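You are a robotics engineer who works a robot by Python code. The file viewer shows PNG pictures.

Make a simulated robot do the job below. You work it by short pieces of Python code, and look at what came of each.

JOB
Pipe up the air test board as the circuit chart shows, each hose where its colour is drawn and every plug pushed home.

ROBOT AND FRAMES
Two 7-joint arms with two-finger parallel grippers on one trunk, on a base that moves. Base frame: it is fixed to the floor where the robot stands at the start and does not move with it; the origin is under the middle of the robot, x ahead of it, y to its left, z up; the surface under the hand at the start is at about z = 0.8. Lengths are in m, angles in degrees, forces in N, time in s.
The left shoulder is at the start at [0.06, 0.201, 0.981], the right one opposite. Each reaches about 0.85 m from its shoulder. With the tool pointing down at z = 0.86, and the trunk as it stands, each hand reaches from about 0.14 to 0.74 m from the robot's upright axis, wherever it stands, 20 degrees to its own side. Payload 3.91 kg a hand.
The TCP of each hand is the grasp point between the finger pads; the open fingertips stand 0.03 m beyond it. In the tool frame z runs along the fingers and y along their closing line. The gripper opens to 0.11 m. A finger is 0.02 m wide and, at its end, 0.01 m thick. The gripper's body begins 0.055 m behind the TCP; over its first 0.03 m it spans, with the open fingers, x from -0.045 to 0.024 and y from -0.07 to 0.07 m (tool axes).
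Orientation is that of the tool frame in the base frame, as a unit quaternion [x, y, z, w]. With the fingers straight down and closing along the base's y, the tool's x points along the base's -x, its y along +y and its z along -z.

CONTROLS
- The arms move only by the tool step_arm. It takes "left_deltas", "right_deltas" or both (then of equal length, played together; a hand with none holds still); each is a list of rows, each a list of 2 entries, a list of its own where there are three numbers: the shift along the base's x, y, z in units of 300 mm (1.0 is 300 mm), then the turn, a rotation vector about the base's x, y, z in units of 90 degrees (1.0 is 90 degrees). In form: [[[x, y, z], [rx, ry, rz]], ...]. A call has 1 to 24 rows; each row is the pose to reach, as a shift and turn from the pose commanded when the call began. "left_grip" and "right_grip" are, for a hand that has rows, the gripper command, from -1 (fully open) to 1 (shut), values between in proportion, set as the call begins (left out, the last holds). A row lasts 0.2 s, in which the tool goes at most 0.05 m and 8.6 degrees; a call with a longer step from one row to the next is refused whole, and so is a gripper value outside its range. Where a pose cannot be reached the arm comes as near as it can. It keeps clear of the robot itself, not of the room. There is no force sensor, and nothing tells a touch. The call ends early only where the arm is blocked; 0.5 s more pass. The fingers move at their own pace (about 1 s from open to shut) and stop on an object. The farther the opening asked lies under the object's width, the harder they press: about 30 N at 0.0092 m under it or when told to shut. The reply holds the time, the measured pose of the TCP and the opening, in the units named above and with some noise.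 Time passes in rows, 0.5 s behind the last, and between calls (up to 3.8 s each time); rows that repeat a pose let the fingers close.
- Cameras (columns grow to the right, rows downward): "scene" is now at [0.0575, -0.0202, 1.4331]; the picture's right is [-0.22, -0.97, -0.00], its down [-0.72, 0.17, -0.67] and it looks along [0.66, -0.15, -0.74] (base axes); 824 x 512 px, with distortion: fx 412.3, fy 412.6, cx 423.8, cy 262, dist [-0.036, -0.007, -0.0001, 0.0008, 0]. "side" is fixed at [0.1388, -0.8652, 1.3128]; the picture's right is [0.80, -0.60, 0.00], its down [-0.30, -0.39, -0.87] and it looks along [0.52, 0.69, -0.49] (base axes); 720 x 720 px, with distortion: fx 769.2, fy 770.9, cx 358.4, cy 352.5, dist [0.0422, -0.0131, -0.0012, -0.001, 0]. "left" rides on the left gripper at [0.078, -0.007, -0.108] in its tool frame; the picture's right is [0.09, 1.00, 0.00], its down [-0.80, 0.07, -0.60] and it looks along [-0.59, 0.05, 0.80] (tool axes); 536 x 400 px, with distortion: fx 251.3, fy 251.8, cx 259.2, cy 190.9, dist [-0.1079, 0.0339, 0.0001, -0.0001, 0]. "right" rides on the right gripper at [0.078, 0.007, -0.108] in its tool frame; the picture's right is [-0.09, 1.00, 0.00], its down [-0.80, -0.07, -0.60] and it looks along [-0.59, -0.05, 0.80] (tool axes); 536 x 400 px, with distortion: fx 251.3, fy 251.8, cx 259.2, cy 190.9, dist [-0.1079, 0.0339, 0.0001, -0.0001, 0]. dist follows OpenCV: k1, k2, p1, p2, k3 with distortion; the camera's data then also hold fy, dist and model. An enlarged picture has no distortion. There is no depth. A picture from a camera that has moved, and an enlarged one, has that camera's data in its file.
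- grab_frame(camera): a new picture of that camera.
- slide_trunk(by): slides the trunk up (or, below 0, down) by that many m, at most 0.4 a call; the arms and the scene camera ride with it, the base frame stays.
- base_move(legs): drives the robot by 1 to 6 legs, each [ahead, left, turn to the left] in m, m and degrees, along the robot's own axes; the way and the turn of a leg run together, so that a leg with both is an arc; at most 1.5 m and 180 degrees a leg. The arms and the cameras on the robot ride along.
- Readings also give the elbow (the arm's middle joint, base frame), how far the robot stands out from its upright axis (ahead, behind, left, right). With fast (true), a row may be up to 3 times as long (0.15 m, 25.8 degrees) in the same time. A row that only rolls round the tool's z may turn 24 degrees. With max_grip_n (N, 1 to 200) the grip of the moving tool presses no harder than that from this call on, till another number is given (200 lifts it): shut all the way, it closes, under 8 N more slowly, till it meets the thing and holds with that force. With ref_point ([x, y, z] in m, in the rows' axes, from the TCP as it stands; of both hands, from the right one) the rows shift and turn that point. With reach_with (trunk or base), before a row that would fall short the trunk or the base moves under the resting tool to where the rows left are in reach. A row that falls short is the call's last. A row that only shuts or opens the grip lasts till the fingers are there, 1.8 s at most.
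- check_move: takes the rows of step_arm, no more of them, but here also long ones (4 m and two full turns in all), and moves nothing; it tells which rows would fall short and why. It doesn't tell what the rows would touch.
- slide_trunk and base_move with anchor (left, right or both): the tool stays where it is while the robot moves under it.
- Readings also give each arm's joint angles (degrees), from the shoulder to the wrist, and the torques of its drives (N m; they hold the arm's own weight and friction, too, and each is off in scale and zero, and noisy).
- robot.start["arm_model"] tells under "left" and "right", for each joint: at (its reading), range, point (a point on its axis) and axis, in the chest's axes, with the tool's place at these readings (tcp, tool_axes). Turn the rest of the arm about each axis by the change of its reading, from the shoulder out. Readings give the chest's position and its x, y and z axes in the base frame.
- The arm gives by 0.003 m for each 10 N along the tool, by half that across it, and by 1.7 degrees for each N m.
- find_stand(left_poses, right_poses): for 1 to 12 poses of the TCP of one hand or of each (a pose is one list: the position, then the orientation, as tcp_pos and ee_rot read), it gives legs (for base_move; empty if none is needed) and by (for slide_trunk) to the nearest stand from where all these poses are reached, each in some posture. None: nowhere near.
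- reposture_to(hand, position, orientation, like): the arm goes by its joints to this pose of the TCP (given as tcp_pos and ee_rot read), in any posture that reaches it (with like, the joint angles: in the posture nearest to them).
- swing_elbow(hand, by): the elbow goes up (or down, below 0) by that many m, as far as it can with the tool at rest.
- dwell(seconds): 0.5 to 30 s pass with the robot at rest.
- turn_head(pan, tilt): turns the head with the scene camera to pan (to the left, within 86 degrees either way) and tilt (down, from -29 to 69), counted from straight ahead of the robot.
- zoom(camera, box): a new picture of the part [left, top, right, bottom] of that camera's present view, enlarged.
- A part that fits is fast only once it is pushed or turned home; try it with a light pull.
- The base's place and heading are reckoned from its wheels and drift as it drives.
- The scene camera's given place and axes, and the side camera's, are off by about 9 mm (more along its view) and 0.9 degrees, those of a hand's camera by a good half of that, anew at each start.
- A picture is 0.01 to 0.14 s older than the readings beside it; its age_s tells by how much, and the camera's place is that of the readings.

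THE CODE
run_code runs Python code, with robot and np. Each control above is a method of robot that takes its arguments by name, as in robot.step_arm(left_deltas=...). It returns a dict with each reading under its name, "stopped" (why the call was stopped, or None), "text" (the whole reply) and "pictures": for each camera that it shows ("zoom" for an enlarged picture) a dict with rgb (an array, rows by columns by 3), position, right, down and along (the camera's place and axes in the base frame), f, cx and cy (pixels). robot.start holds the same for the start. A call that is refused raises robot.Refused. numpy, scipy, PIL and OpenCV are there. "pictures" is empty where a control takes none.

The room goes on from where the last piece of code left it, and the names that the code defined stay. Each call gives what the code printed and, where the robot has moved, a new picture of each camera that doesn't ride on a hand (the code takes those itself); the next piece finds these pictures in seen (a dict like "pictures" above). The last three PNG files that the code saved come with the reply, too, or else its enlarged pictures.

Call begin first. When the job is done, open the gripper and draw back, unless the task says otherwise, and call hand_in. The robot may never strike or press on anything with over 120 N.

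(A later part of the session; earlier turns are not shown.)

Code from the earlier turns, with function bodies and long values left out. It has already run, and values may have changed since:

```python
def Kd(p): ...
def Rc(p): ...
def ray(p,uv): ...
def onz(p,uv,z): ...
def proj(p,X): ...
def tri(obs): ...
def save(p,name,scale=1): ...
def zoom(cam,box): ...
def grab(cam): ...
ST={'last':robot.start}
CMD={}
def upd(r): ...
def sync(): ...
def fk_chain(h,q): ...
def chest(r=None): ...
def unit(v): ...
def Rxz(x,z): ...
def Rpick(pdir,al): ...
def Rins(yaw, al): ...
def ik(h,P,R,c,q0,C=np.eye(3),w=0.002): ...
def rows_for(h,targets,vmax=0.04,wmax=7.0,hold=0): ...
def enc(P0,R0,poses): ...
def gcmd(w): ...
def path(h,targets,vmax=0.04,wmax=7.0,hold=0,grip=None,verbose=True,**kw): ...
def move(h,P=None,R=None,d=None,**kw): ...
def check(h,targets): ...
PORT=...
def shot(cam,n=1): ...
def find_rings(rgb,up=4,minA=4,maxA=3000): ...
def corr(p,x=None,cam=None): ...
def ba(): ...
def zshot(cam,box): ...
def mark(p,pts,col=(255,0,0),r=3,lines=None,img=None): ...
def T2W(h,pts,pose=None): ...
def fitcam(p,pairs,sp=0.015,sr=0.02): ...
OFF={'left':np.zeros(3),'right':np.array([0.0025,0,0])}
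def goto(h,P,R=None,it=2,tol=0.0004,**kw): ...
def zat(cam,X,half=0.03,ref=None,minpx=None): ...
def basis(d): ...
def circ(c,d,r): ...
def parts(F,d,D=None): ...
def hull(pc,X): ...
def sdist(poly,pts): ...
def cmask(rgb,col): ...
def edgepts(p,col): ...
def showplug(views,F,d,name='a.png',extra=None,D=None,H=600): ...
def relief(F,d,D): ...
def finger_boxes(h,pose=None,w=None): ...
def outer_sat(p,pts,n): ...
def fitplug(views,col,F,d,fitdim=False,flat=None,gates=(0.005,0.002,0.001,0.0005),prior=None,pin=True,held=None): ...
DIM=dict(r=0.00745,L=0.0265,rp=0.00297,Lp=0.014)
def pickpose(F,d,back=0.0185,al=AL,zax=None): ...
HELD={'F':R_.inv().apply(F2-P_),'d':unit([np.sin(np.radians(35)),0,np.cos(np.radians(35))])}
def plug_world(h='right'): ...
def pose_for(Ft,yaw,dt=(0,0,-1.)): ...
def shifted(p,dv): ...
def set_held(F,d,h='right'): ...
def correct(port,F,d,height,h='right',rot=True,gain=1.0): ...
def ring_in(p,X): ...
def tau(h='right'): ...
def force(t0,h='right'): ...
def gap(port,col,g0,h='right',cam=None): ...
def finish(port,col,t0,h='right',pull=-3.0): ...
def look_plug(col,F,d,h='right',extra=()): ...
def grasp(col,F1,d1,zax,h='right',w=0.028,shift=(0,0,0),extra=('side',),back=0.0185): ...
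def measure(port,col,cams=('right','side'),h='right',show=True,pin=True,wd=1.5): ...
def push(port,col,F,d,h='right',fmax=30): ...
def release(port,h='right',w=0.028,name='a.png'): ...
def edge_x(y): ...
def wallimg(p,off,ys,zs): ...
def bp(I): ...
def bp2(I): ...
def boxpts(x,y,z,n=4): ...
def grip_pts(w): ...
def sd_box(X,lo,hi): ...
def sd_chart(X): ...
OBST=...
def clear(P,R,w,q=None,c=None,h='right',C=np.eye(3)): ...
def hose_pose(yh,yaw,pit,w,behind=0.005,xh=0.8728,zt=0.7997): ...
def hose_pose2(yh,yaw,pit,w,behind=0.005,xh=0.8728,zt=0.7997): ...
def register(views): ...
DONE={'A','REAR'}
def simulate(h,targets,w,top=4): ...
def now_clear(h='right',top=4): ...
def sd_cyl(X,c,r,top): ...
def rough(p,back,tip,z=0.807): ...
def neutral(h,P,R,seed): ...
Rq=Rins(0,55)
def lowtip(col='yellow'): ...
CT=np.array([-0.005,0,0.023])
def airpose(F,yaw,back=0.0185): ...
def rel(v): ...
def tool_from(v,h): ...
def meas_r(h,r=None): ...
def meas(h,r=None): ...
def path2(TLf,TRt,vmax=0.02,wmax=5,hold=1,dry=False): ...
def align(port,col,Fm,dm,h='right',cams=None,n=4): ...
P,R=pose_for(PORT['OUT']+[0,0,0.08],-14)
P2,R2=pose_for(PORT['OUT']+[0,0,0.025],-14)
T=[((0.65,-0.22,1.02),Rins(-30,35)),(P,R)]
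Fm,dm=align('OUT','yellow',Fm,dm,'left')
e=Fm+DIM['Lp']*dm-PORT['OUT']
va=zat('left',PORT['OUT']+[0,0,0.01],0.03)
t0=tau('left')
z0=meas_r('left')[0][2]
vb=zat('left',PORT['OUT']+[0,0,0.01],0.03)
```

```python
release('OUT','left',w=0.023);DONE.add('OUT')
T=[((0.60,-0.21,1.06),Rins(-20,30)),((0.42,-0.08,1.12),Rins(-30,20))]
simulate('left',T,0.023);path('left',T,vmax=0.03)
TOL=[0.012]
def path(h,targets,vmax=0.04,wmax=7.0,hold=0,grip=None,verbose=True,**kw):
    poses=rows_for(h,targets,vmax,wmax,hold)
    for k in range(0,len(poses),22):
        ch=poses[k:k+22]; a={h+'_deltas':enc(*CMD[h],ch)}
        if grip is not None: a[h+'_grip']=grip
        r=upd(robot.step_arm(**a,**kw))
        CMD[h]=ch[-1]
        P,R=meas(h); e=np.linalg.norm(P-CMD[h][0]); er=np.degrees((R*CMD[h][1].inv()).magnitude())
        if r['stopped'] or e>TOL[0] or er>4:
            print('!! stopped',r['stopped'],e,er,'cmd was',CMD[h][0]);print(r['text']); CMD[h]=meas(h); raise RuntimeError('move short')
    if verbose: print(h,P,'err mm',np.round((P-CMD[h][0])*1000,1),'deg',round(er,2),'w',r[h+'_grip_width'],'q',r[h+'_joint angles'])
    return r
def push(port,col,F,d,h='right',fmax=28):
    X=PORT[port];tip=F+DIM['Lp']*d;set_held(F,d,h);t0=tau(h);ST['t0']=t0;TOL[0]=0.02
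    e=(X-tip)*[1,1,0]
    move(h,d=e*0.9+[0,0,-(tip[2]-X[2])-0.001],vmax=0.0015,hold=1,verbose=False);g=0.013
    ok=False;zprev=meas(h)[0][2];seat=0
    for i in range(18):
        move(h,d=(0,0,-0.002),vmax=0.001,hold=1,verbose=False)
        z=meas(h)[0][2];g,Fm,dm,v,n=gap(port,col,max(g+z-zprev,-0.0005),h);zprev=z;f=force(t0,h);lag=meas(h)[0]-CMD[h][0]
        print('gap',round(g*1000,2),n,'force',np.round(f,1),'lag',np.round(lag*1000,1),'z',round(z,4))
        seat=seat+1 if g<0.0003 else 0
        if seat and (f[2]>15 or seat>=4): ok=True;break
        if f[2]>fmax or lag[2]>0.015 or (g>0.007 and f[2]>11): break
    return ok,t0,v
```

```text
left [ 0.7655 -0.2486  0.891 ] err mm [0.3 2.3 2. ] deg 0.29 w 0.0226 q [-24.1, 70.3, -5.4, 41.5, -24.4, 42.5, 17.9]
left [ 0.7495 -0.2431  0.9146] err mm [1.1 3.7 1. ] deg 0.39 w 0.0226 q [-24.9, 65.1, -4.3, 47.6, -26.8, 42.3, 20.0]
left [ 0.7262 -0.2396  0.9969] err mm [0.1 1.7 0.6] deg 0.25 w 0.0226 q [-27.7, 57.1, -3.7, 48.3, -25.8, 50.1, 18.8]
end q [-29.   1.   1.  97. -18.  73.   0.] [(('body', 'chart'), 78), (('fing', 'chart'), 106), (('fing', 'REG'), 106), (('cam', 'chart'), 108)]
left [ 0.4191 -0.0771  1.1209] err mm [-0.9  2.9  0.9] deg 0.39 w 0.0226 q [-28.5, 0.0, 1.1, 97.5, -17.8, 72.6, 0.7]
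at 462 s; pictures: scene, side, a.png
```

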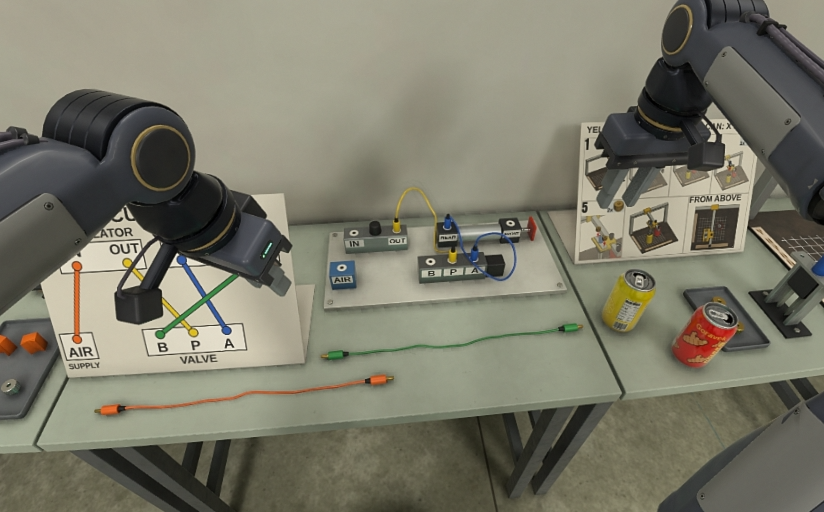

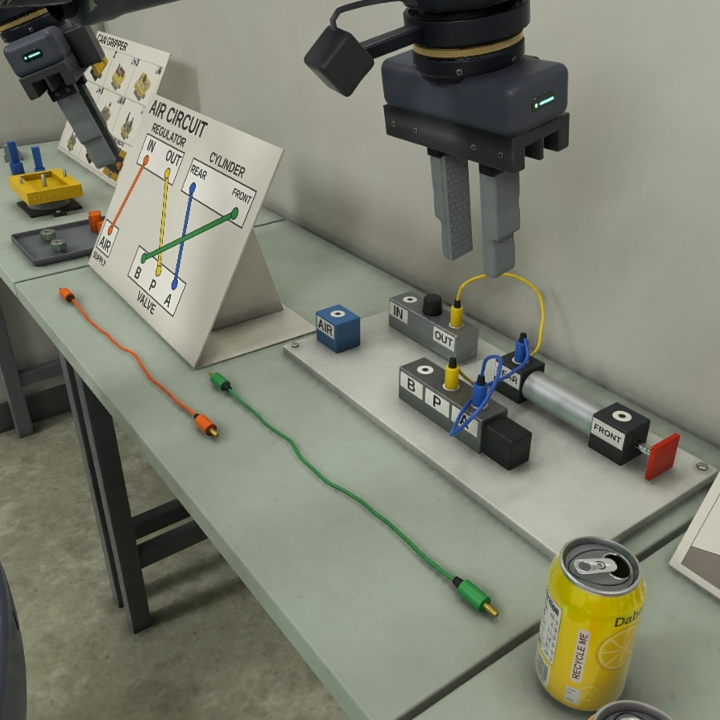

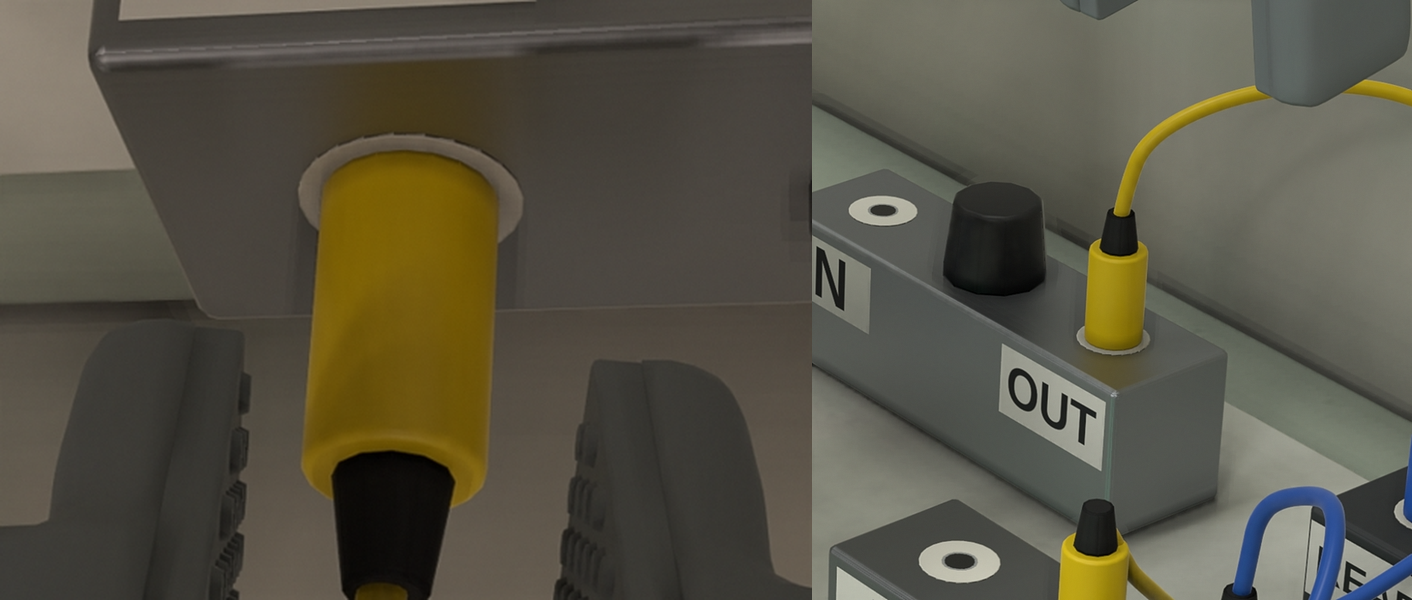

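```python
TOL[0]=0.012
sdp=shot('side');Fg,dg=rough(sdp,(460,585),(497,613))
Fg,dg,_=fitplug([zat('side',Fg,0.04)],'green',Fg,dg,flat=0.807)
Pp,Rp=pickpose(Fg,dg,zax=0.807)
T=[(Pp+[0.0,0.02,0.17],Rp),(Pp+[0,0,0.045],Rp)]
simulate('right',T+[(Pp,Rp)],0.03,6);check('right',T+[(Pp,Rp)])
path('right',T[:1],vmax=0.03,grip=gcmd(0.03));goto('right',*T[1],vmax=0.025,hold=3,it=0)
F1,d1=look_plug('green',Fg,dg,extra=['side'])
```

```text
plug F [ 0.5095 -0.5736  0.8069] d [-0.0014 -0.9999  0.0107] med res mm 0.085 [(181, 72)] 
end q [ -6.  50.  -5.  98. -78.  76. -33.] [(('body', 'table'), 19), (('body', 'board'), 43), (('fing', 'canY'), 60), (('flange', 'table'), 65), (('fing', 'board'), 69), (('body', 'valve'), 81)]
every row is in reach
right [ 0.5095 -0.5178  0.9965] err mm [-0.1  0.7  0.1] deg 0.41 w 0.0302 q [-12.3, 31.7, 1.1, 93.6, -70.7, 91.8, -52.7]
right at [ 0.5085 -0.5378  0.8729] err [-1.1  0.6  1.5] rot err [0.3  0.05 0.29] w 0.0302 q [-6.9, 43.4, -2.7, 99.2, -75.8, 79.4, -38.3]
plug F [ 0.5096 -0.574   0.8046] d [ 0.0007 -0.9997  0.0247] med res mm 0.047 [(218, 84)] 
in tool [-0.0349 -0.001   0.0689] [0.5979 0.003  0.8016]
at 468 s; pictures: scene, side, a.png
```

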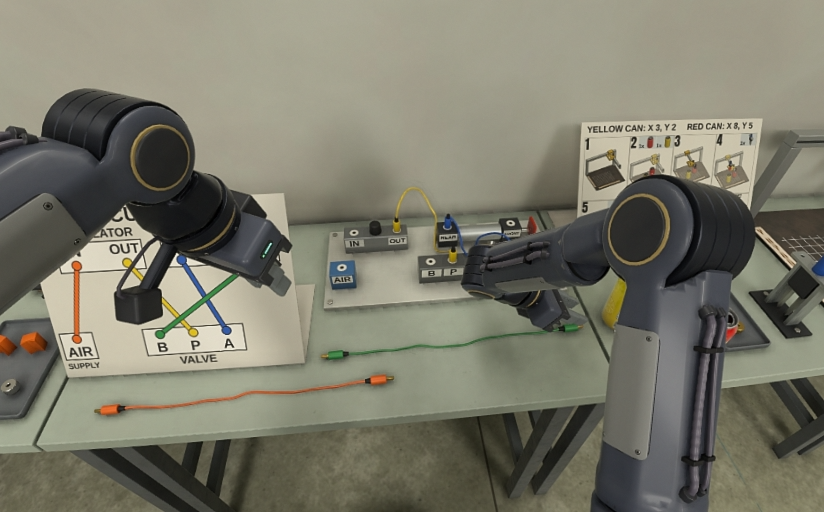

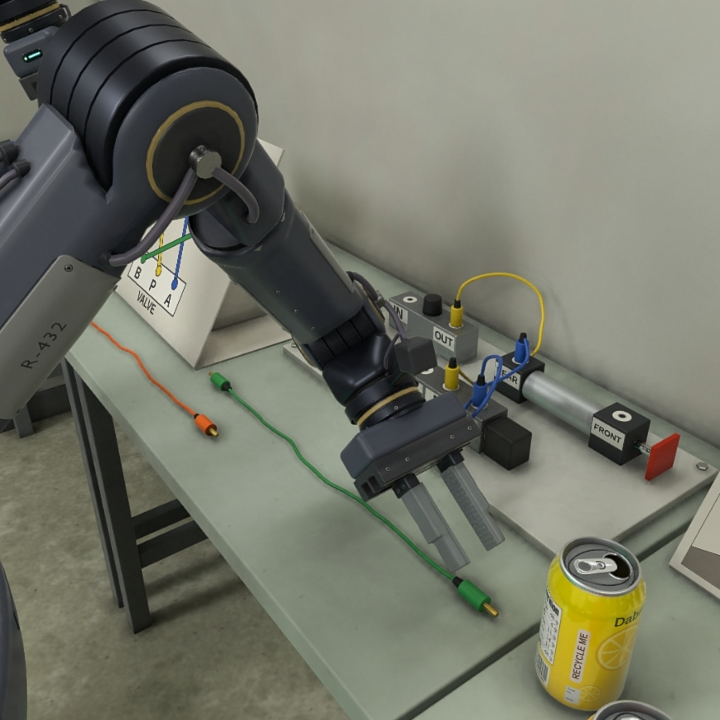

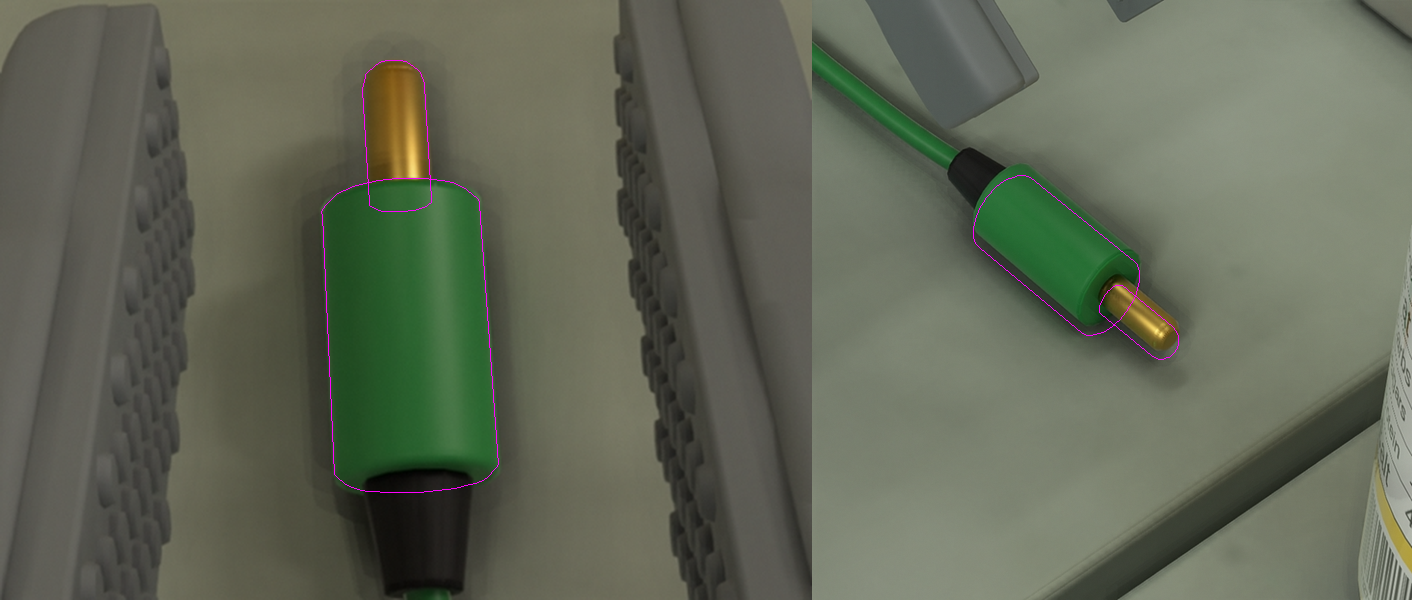

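```python
def grasp(col,F1,d1,zax=0.8062,h='right',w=0.028,shift=(0,0,0),extra=('side',),back=0.018):
    Pp,Rp=pickpose(F1,d1,zax=zax,back=back);Pp=Pp+shift
    move(h,CMD[h][0]+(Pp+[0,0,0.014]-meas(h)[0]),Rp,vmax=0.01,grip=gcmd(w),hold=3,verbose=False)
    v=zat(h,F1-0.01*d1,0.03)
    F1,d1,_=fitplug([v],col,F1,d1,flat=zax,gates=(0.003,0.002,0.001,0.0005),pin=(col!='yellow'))
    Pp,Rp=pickpose(F1,d1,zax=zax,back=back);Pp=Pp+shift;dl=Pp-tool_from(v,h)[0]
    HELD['F']=np.array([-0.01,0,0.03])
    move(h,CMD[h][0]+dl+[0,0,0.005],Rp,vmax=0.003,hold=1,verbose=False);t0=tau(h)
    for s_ in(0.003,0.001,0.001,0.001):
        move(h,d=(0,0,-s_),vmax=0.0015,hold=1,verbose=False);f=force(t0,h);print(meas(h)[0],np.round(f,1))
        if f[2]>3.5: break
    move(h,grip=1,hold=6)
    v=zat(h,F1-0.01*d1,0.03)
    F2,d2,_=fitplug([v],col,F1,d1,flat=zax,gates=(0.003,0.002,0.001,0.0005),pin=(col!='yellow'))
    d2[2]=0;set_held(F2,unit(d2),h);print(HELD)
    showplug([v]+[zat(c_,F1,0.04) for c_ in extra],F2,d2)
    HELD['d']=unit([np.sin(np.radians(35)),0,np.cos(np.radians(35))]);HELD['F'][1]=-0.0004
grasp('green',F1,d1)
```

```text
plug F [ 0.5097 -0.5734  0.806 ] d [-0.0005 -0.9998  0.0209] med res mm 0.072 [(258, 93)] 
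[ 0.5107 -0.5392  0.8268] [ 0.7 -0.7 -1.5]
[ 0.5111 -0.5388  0.826 ] [-0.2  0.2  0.5]
[ 0.5095 -0.5393  0.8245] [-0.7  0.1  2. ]
[ 0.51   -0.5394  0.8251] [-0.4 -0.5  5.3]
right [ 0.5099 -0.5376  0.8261] err mm [-0.9  1.6  2. ] deg 0.21 w 0.0136 q [-4.5, 49.7, -2.7, 98.6, -78.5, 76.9, -32.7]
plug F [ 0.5093 -0.5726  0.8058] d [-0.013  -0.9997  0.0203] med res mm 0.116 [(260, 93)] 
{'F': array([0.0036, 0.0006, 0.0403]), 'd': array([0.576 , 0.0134, 0.8173])}
at 475 s; pictures: scene, side, a.png
```

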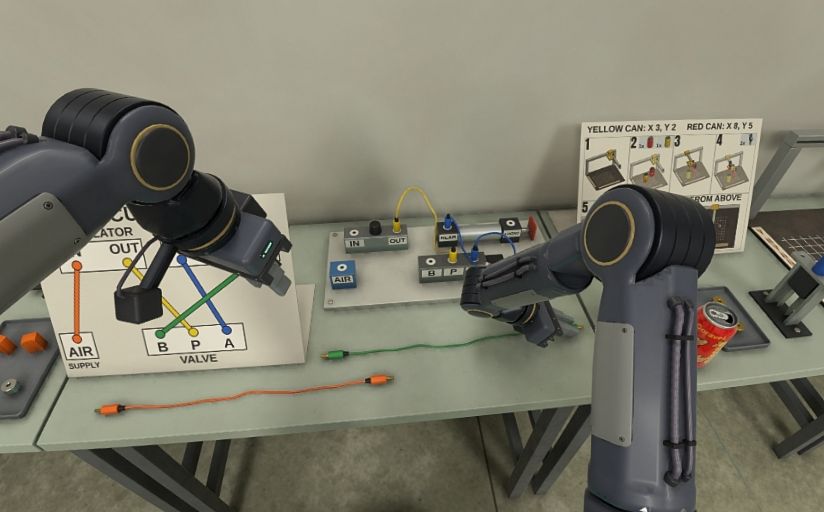

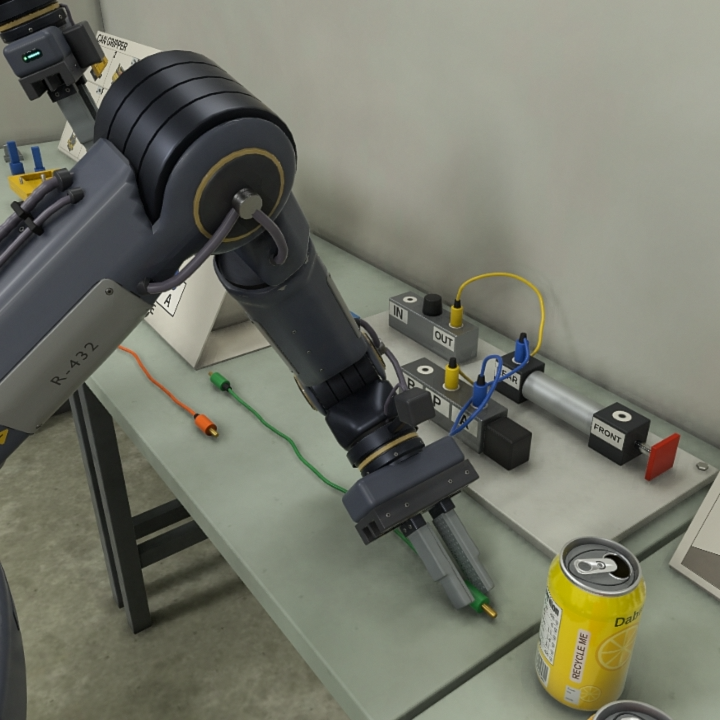

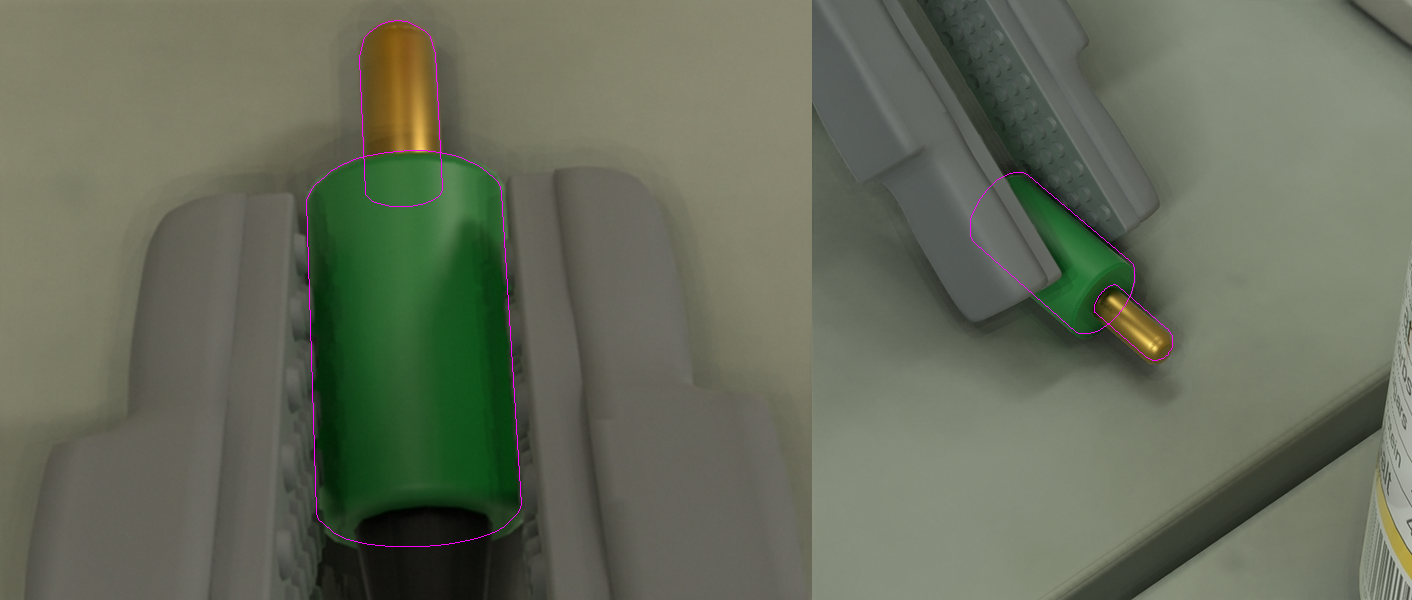

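```python
HR={k:np.array(v) for k,v in HELD.items()}
T=[(CMD['right'][0]+[0,0.01,0.05],CMD['right'][1]),((0.50,-0.45,1.02),Rins(20,35)),((0.46,-0.40,1.16),Rins(0,50)),((0.44,-0.41,1.22),Rq),((0.43,-0.44,1.29),Rq)]
simulate('right',T,0.014);check('right',T)
path('right',T[:1],vmax=0.012);path('right',T[1:3],vmax=0.016,wmax=5);path('right',T[3:],vmax=0.005,wmax=2,hold=2)
upd(robot.dwell(seconds=25))
for i in range(4):
    upd(robot.dwell(seconds=0.5));print(ST['last']['t'],*lowtip('green'))
```

```text
end q [  6. -18.  25.  89. -25.  59.  14.] [(('body', 'table'), 34), (('body', 'board'), 52), (('fing', 'canY'), 63), (('fing', 'board'), 78)]
every row is in reach
right [ 0.5098 -0.531   0.8752] err mm [-1.  -1.8  1.1] deg 0.43 w 0.0135 q [-7.1, 43.5, -1.6, 98.7, -75.5, 80.4, -38.1]
right [ 0.459  -0.4004  1.162 ] err mm [-1.  -0.4  2. ] deg 0.33 w 0.0135 q [9.1, -13.7, 29.3, 109.0, -35.0, 43.6, 30.0]
right [ 0.4299 -0.4414  1.2896] err mm [-0.1 -1.4 -0.4] deg 0.34 w 0.0135 q [3.8, -18.2, 23.5, 89.7, -26.2, 59.1, 14.9]
516.9 [ 0.4577 -0.4092  0.9192] [np.float64(0.0011712603513522), np.float64(0.0011712603513522827)]
517.4 [ 0.4575 -0.4092  0.9191] [np.float64(0.0013844912796538006), np.float64(0.0013844912796536774)]
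517.9 [ 0.4575 -0.4092  0.9191] [np.float64(0.0013940696244788438), np.float64(0.0013940696244789787)]
518.5 [ 0.4575 -0.4092  0.9191] [np.float64(0.0013844912796538006), np.float64(0.0013844912796536774)]
at 518 s; pictures: scene, side
```

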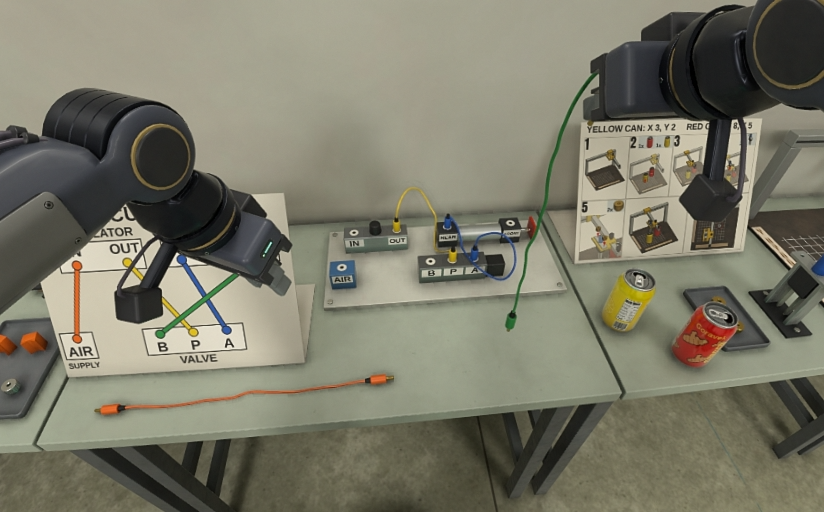

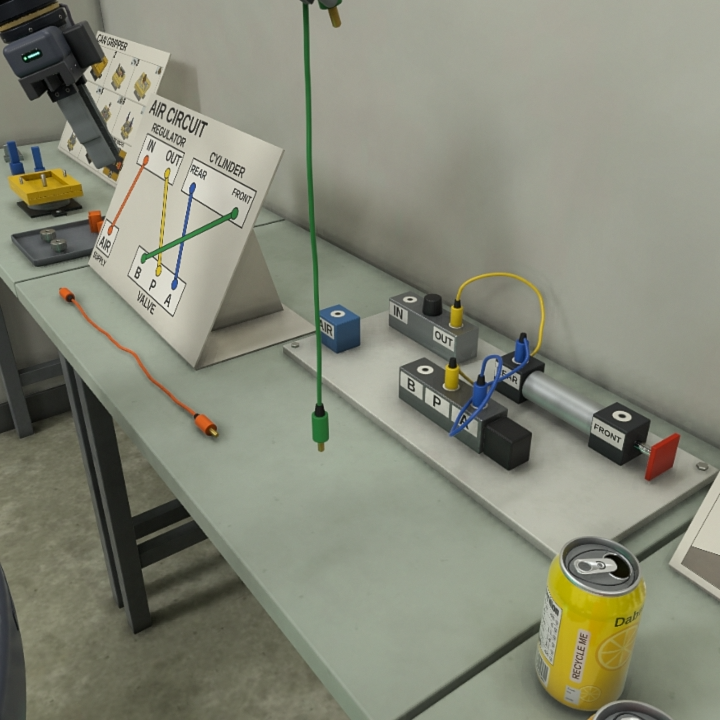

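```python
def air_approach(col,Cb,yaw,via):
    Pa,Ra=airpose(Cb-[0,0,0.013],yaw);f=np.array([np.cos(np.radians(yaw)),np.sin(np.radians(yaw)),0])
    T=list(via)+[(Pa-f*0.06+[0,0,0.02],Ra)]
    simulate('left',T+[(Pa,Ra)],0.05);check('left',T+[(Pa,Ra)])
    path('left',T,vmax=0.025,grip=gcmd(0.05),hold=3)
    va=zat('left',Cb,0.04);vb=zat('side',Cb,0.04)
    F,d,_=fitplug([va,vb],col,Cb-[0,0,0.013],(0,0,-1),gates=(0.006,0.003,0.0015,0.0008))
    Pa,Ra=airpose(F,yaw,back=0.0195);dl=Pa-tool_from(va,'left')[0];P0=CMD['left'][0].copy()
    path('left',[(P0+dl-f*0.028,Ra),(P0+dl,Ra)],vmax=0.008,grip=gcmd(0.036),hold=3)
    va=zat('left',Cb,0.03);vb=zat('side',Cb,0.04)
    F,d,_=fitplug([va,vb],col,F,d,gates=(0.004,0.002,0.001),held='left')
    P_,R_=tool_from(va,'left');err=F-(R_.apply(CT)+P_-[0,0,0.0195]);print('plug minus wanted, tool axes mm',np.round(R_.inv().apply(err)*1000,1))
    showplug([va,vb],F,d);return F,d,err
Cb=lowtip('green')[0]
F,d,err=air_approach('green',Cb,-70,[((0.44,-0.22,1.04),Rins(-55,30))])
```

```text
end q [-36.  43.  10.  93. -11.  27. -20.] [(('cam', 'table'), 154), (('fing', 'board'), 156), (('fing', 'chart'), 164), (('fing', 'blue'), 167)]
every row is in reach
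left [ 0.4323 -0.3338  0.9609] err mm [1.1 2.9 0. ] deg 0.22 w 0.0495 q [-30.6, 32.8, 12.8, 103.4, -9.7, 27.5, -23.5]
plug F [ 0.4607 -0.4072  0.9087] d [ 0.0043 -0.0022 -1.    ] med res mm 0.314 [(171, 46), (154, 40)] 
left [ 0.4541 -0.3923  0.9452] err mm [0.4 1.6 1.1] deg 0.2 w 0.0355 q [-36.3, 42.8, 10.2, 93.1, -11.5, 27.5, -19.8]
plug F [ 0.4605 -0.4072  0.9108] d [ 0.0091 -0.0005 -1.    ] med res mm 0.302 [(206, 77), (113, 38)] 
plug minus wanted, tool axes mm [ 0.2  0.9 -1.5]
at 524 s; pictures: scene, side, a.png
```

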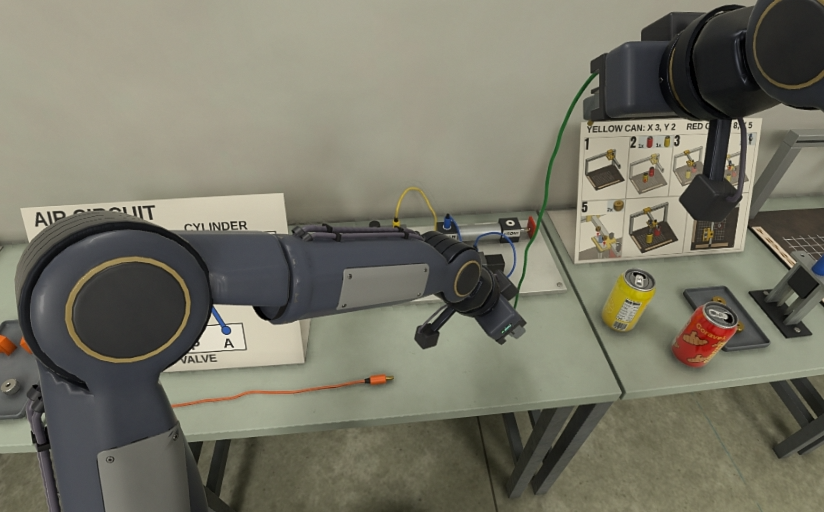

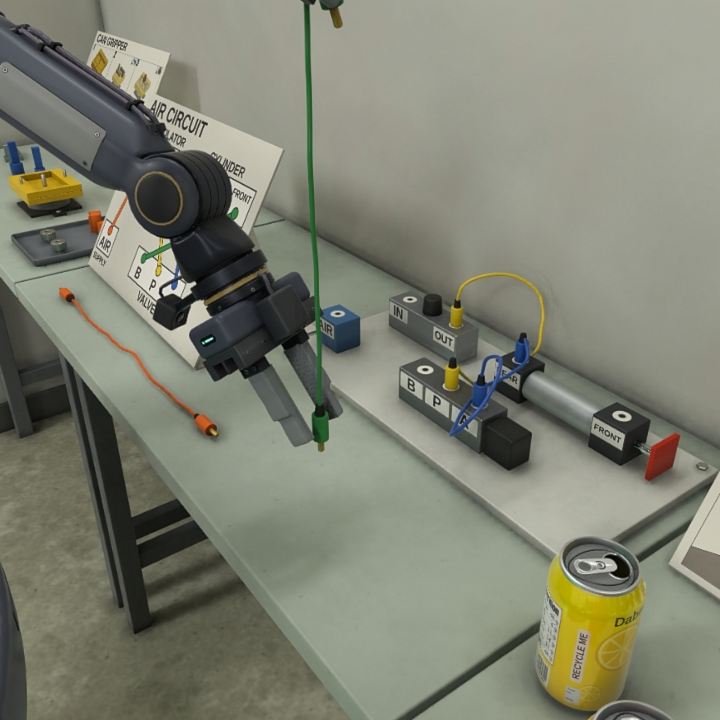

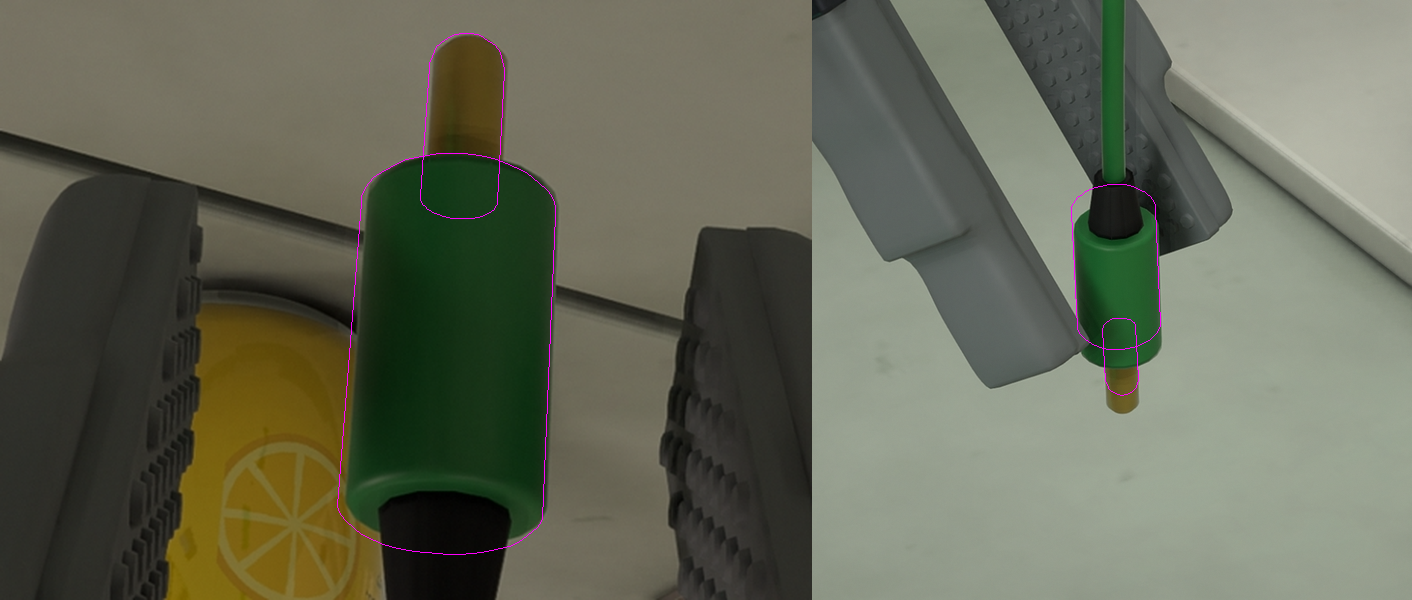

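```python
Ra=CMD['left'][1];fdir=np.array([np.cos(np.radians(-70)),np.sin(np.radians(-70)),0])
move('left',d=Ra.apply([0,0.001,0])+fdir*0.0015,hold=1)
move('left',grip=gcmd(0.021),hold=3);move('left',grip=1,hold=5)
move('right',d=(0,0,-0.02),vmax=0.01)
Fe=T2W('left',CT)-[0,0,0.0195]
va=zat('left',Cb,0.03);vb=zat('side',Cb,0.04)
showplug([va,vb],Fe,(0,0,-1))
HL={'F':meas('left')[1].inv().apply(Fe-meas('left')[0]),'d':unit([np.sin(np.radians(35)),0,np.cos(np.radians(35))])}
OBST['yellow']=lambda X:np.minimum(sd_box(X,(0.665,-0.364,0.8),(0.682,-0.348,0.895)),sd_box(X,(0.77,-0.37,0.8),(0.89,-0.24,0.94)))
TLf=[((0.48,-0.36,0.98),Rins(-70,35)),((0.54,-0.30,1.0),Rins(-60,35)),((0.60,-0.27,1.0),Rins(-55,35)),((0.62,-0.27,1.0),Rins(-55,35))]
TRt=[((0.50,-0.52,1.24),Rq),((0.60,-0.54,1.16),Rins(10,45)),((0.70,-0.53,1.06),Rins(10,35)),((0.752,-0.515,0.98),Rins(10,35))]
path2(TLf,TRt,dry=True)
```

```text
left [ 0.4546 -0.3932  0.9449] err mm [-0.5  1.7  0.8] deg 0.15 w 0.0355 q [-36.3, 43.0, 10.2, 92.7, -11.5, 27.7, -19.9]
left [ 0.455  -0.3935  0.9452] err mm [-0.1  1.4  1.1] deg 0.19 w 0.0209 q [-36.3, 43.1, 10.2, 92.5, -11.5, 27.9, -19.9]
left [ 0.4535 -0.3927  0.9445] err mm [-1.6  2.2  0.4] deg 0.26 w 0.0134 q [-36.2, 43.1, 10.3, 92.4, -11.4, 28.1, -19.9]
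right [ 0.429  -0.44    1.2702] err mm [-1.   0.   0.2] deg 0.36 w 0.0135 q [3.8, -19.6, 22.4, 94.2, -26.0, 55.8, 15.3]
arm-arm 0.136 plug span max 0.325 end span 0.267 {'left': [-21.0, 44.0, 9.0, 70.0, -9.0, 45.0, -28.0], 'right': [7.0, 46.0, 1.0, 49.0, -10.0, 49.0, -19.0]} [(('right', 'body', 'chart2'), 40), (('right', 'fing', 'blue'), 55), (('right', 'flange', 'chart2'), 73), (('left', 'cam', 'chart'), 80)]
at 529 s; pictures: scene, side, a.png
```

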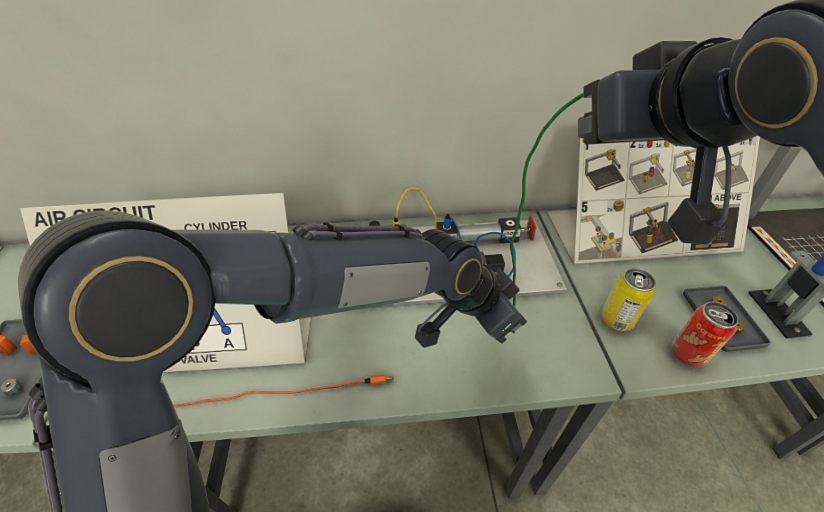

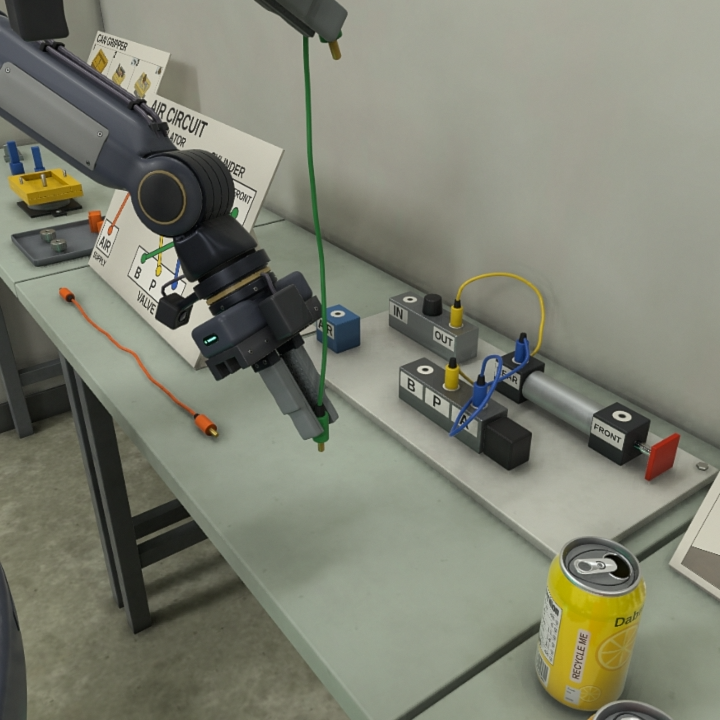

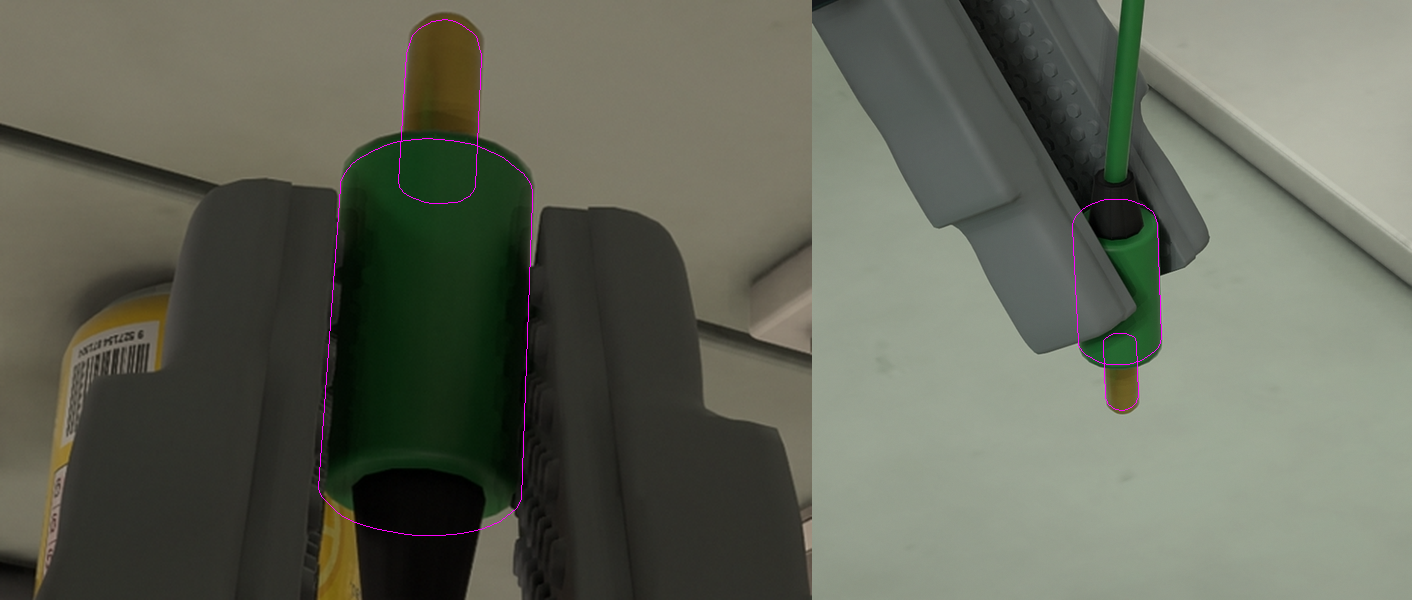

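```python
print('chart2 corner',onz(corr(shot('scene')),(577,265),0.8))
TRt=[((0.50,-0.52,1.24),Rq),((0.60,-0.53,1.16),Rins(5,45)),((0.70,-0.52,1.06),Rins(0,35)),((0.755,-0.51,0.98),Rins(-3,35))]
path2(TLf,TRt,dry=True);path2(TLf,TRt,vmax=0.018,wmax=4,hold=2)
HELD.update({k:np.array(v) for k,v in HR.items()})
save(shot('right'),'a.png',2)
```

```text
chart2 corner [ 0.6731 -0.6445  0.8   ]
arm-arm 0.136 plug span max 0.325 end span 0.268 {'left': [-21.0, 44.0, 9.0, 70.0, -9.0, 45.0, -28.0], 'right': [3.0, 46.0, -1.0, 51.0, -21.0, 46.0, 3.0]} [(('right', 'fing', 'blue'), 55), (('right', 'body', 'chart2'), 58), (('left', 'cam', 'chart'), 80), (('right', 'body', 'blue'), 88)]
left [ 0.6189 -0.2686  1.0013] 0.0134 [-20.8, 43.0, 8.8, 71.8, -8.9, 44.0, -27.1]
right [ 0.7545 -0.511   0.9813] 0.0135 [2.6, 44.8, -2.0, 54.0, -20.7, 44.6, 3.0]
at 536 s; pictures: scene, side, a.png
```

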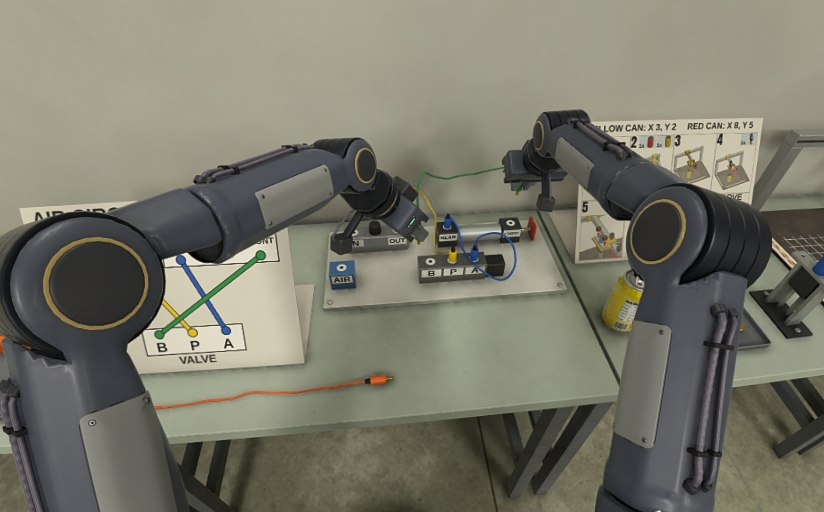

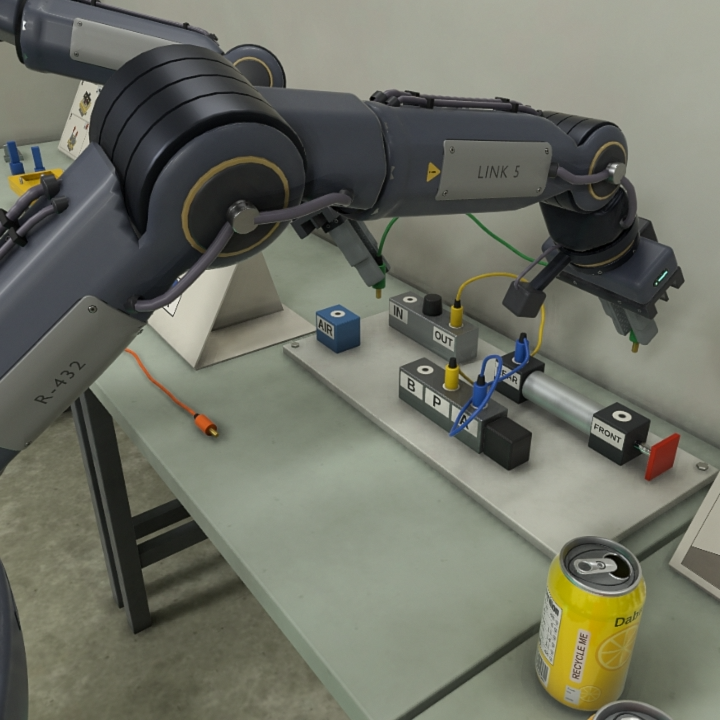

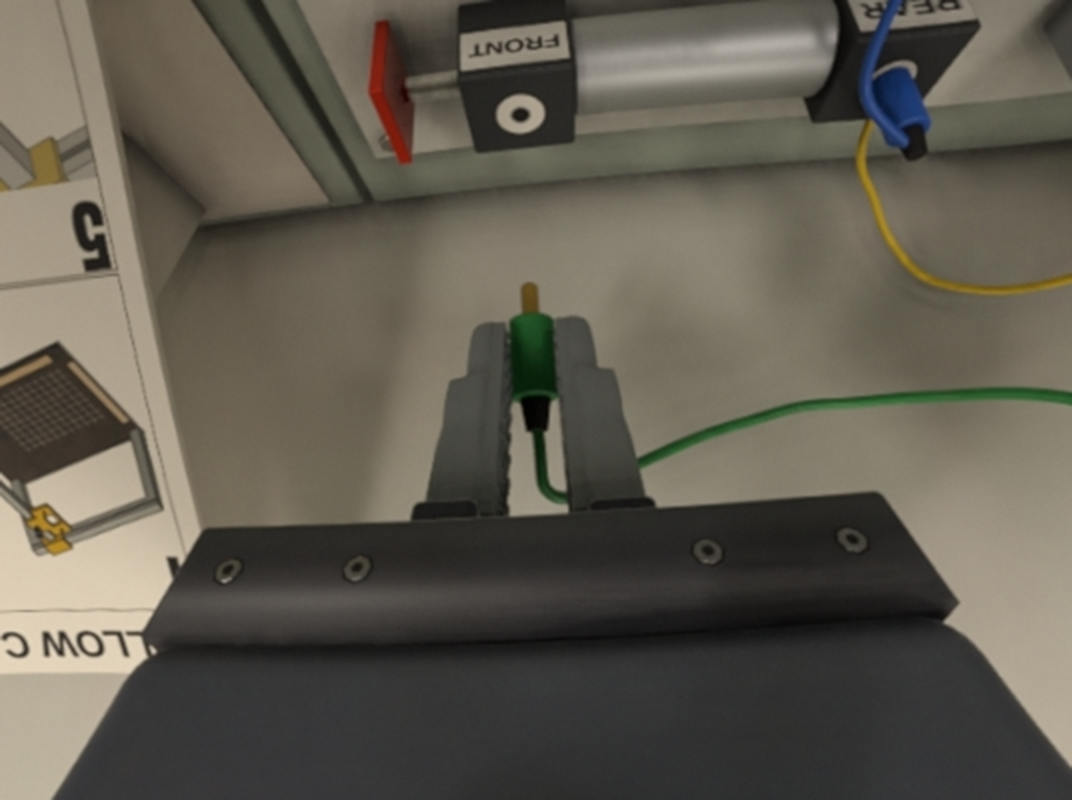

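```python
P,R=pose_for(PORT['FRONT']+[0,0,0.025],-3)
path2([((0.62,-0.285,0.965),Rins(-55,35))],[(P+(CMD['right'][0]-meas('right')[0]),R)],vmax=0.008,hold=3)
Fm,dm,vs=measure('FRONT','green');print(plug_world())
```

```text
left [ 0.6186 -0.283   0.9646] 0.0134 [-21.3, 46.2, 8.1, 73.6, -9.5, 39.1, -26.3]
right [ 0.7555 -0.5085  0.9136] 0.0135 [4.7, 48.6, -2.0, 59.3, -22.9, 35.5, 5.4]
  right ring off mm [-1.28 -0.75  2.82] r 9.82 n 69;  side ring off mm [-0.31 -0.5   0.  ] r 9.56 n 70;plug F [ 0.7753 -0.508   0.877 ] d [-0.006  -0.0009 -1.    ] med res mm 0.058 [(59, 98), (34, 43)] 
tip-port mm [0.92 1.75 9.01] face-port [ 1.    1.76 23.01] tilt deg [-0.34 -0.05]
(array([ 0.7759, -0.51  ,  0.8787]), array([ 0.0099, -0.0015, -0.9999]))
at 539 s; pictures: scene, side, a.png
```

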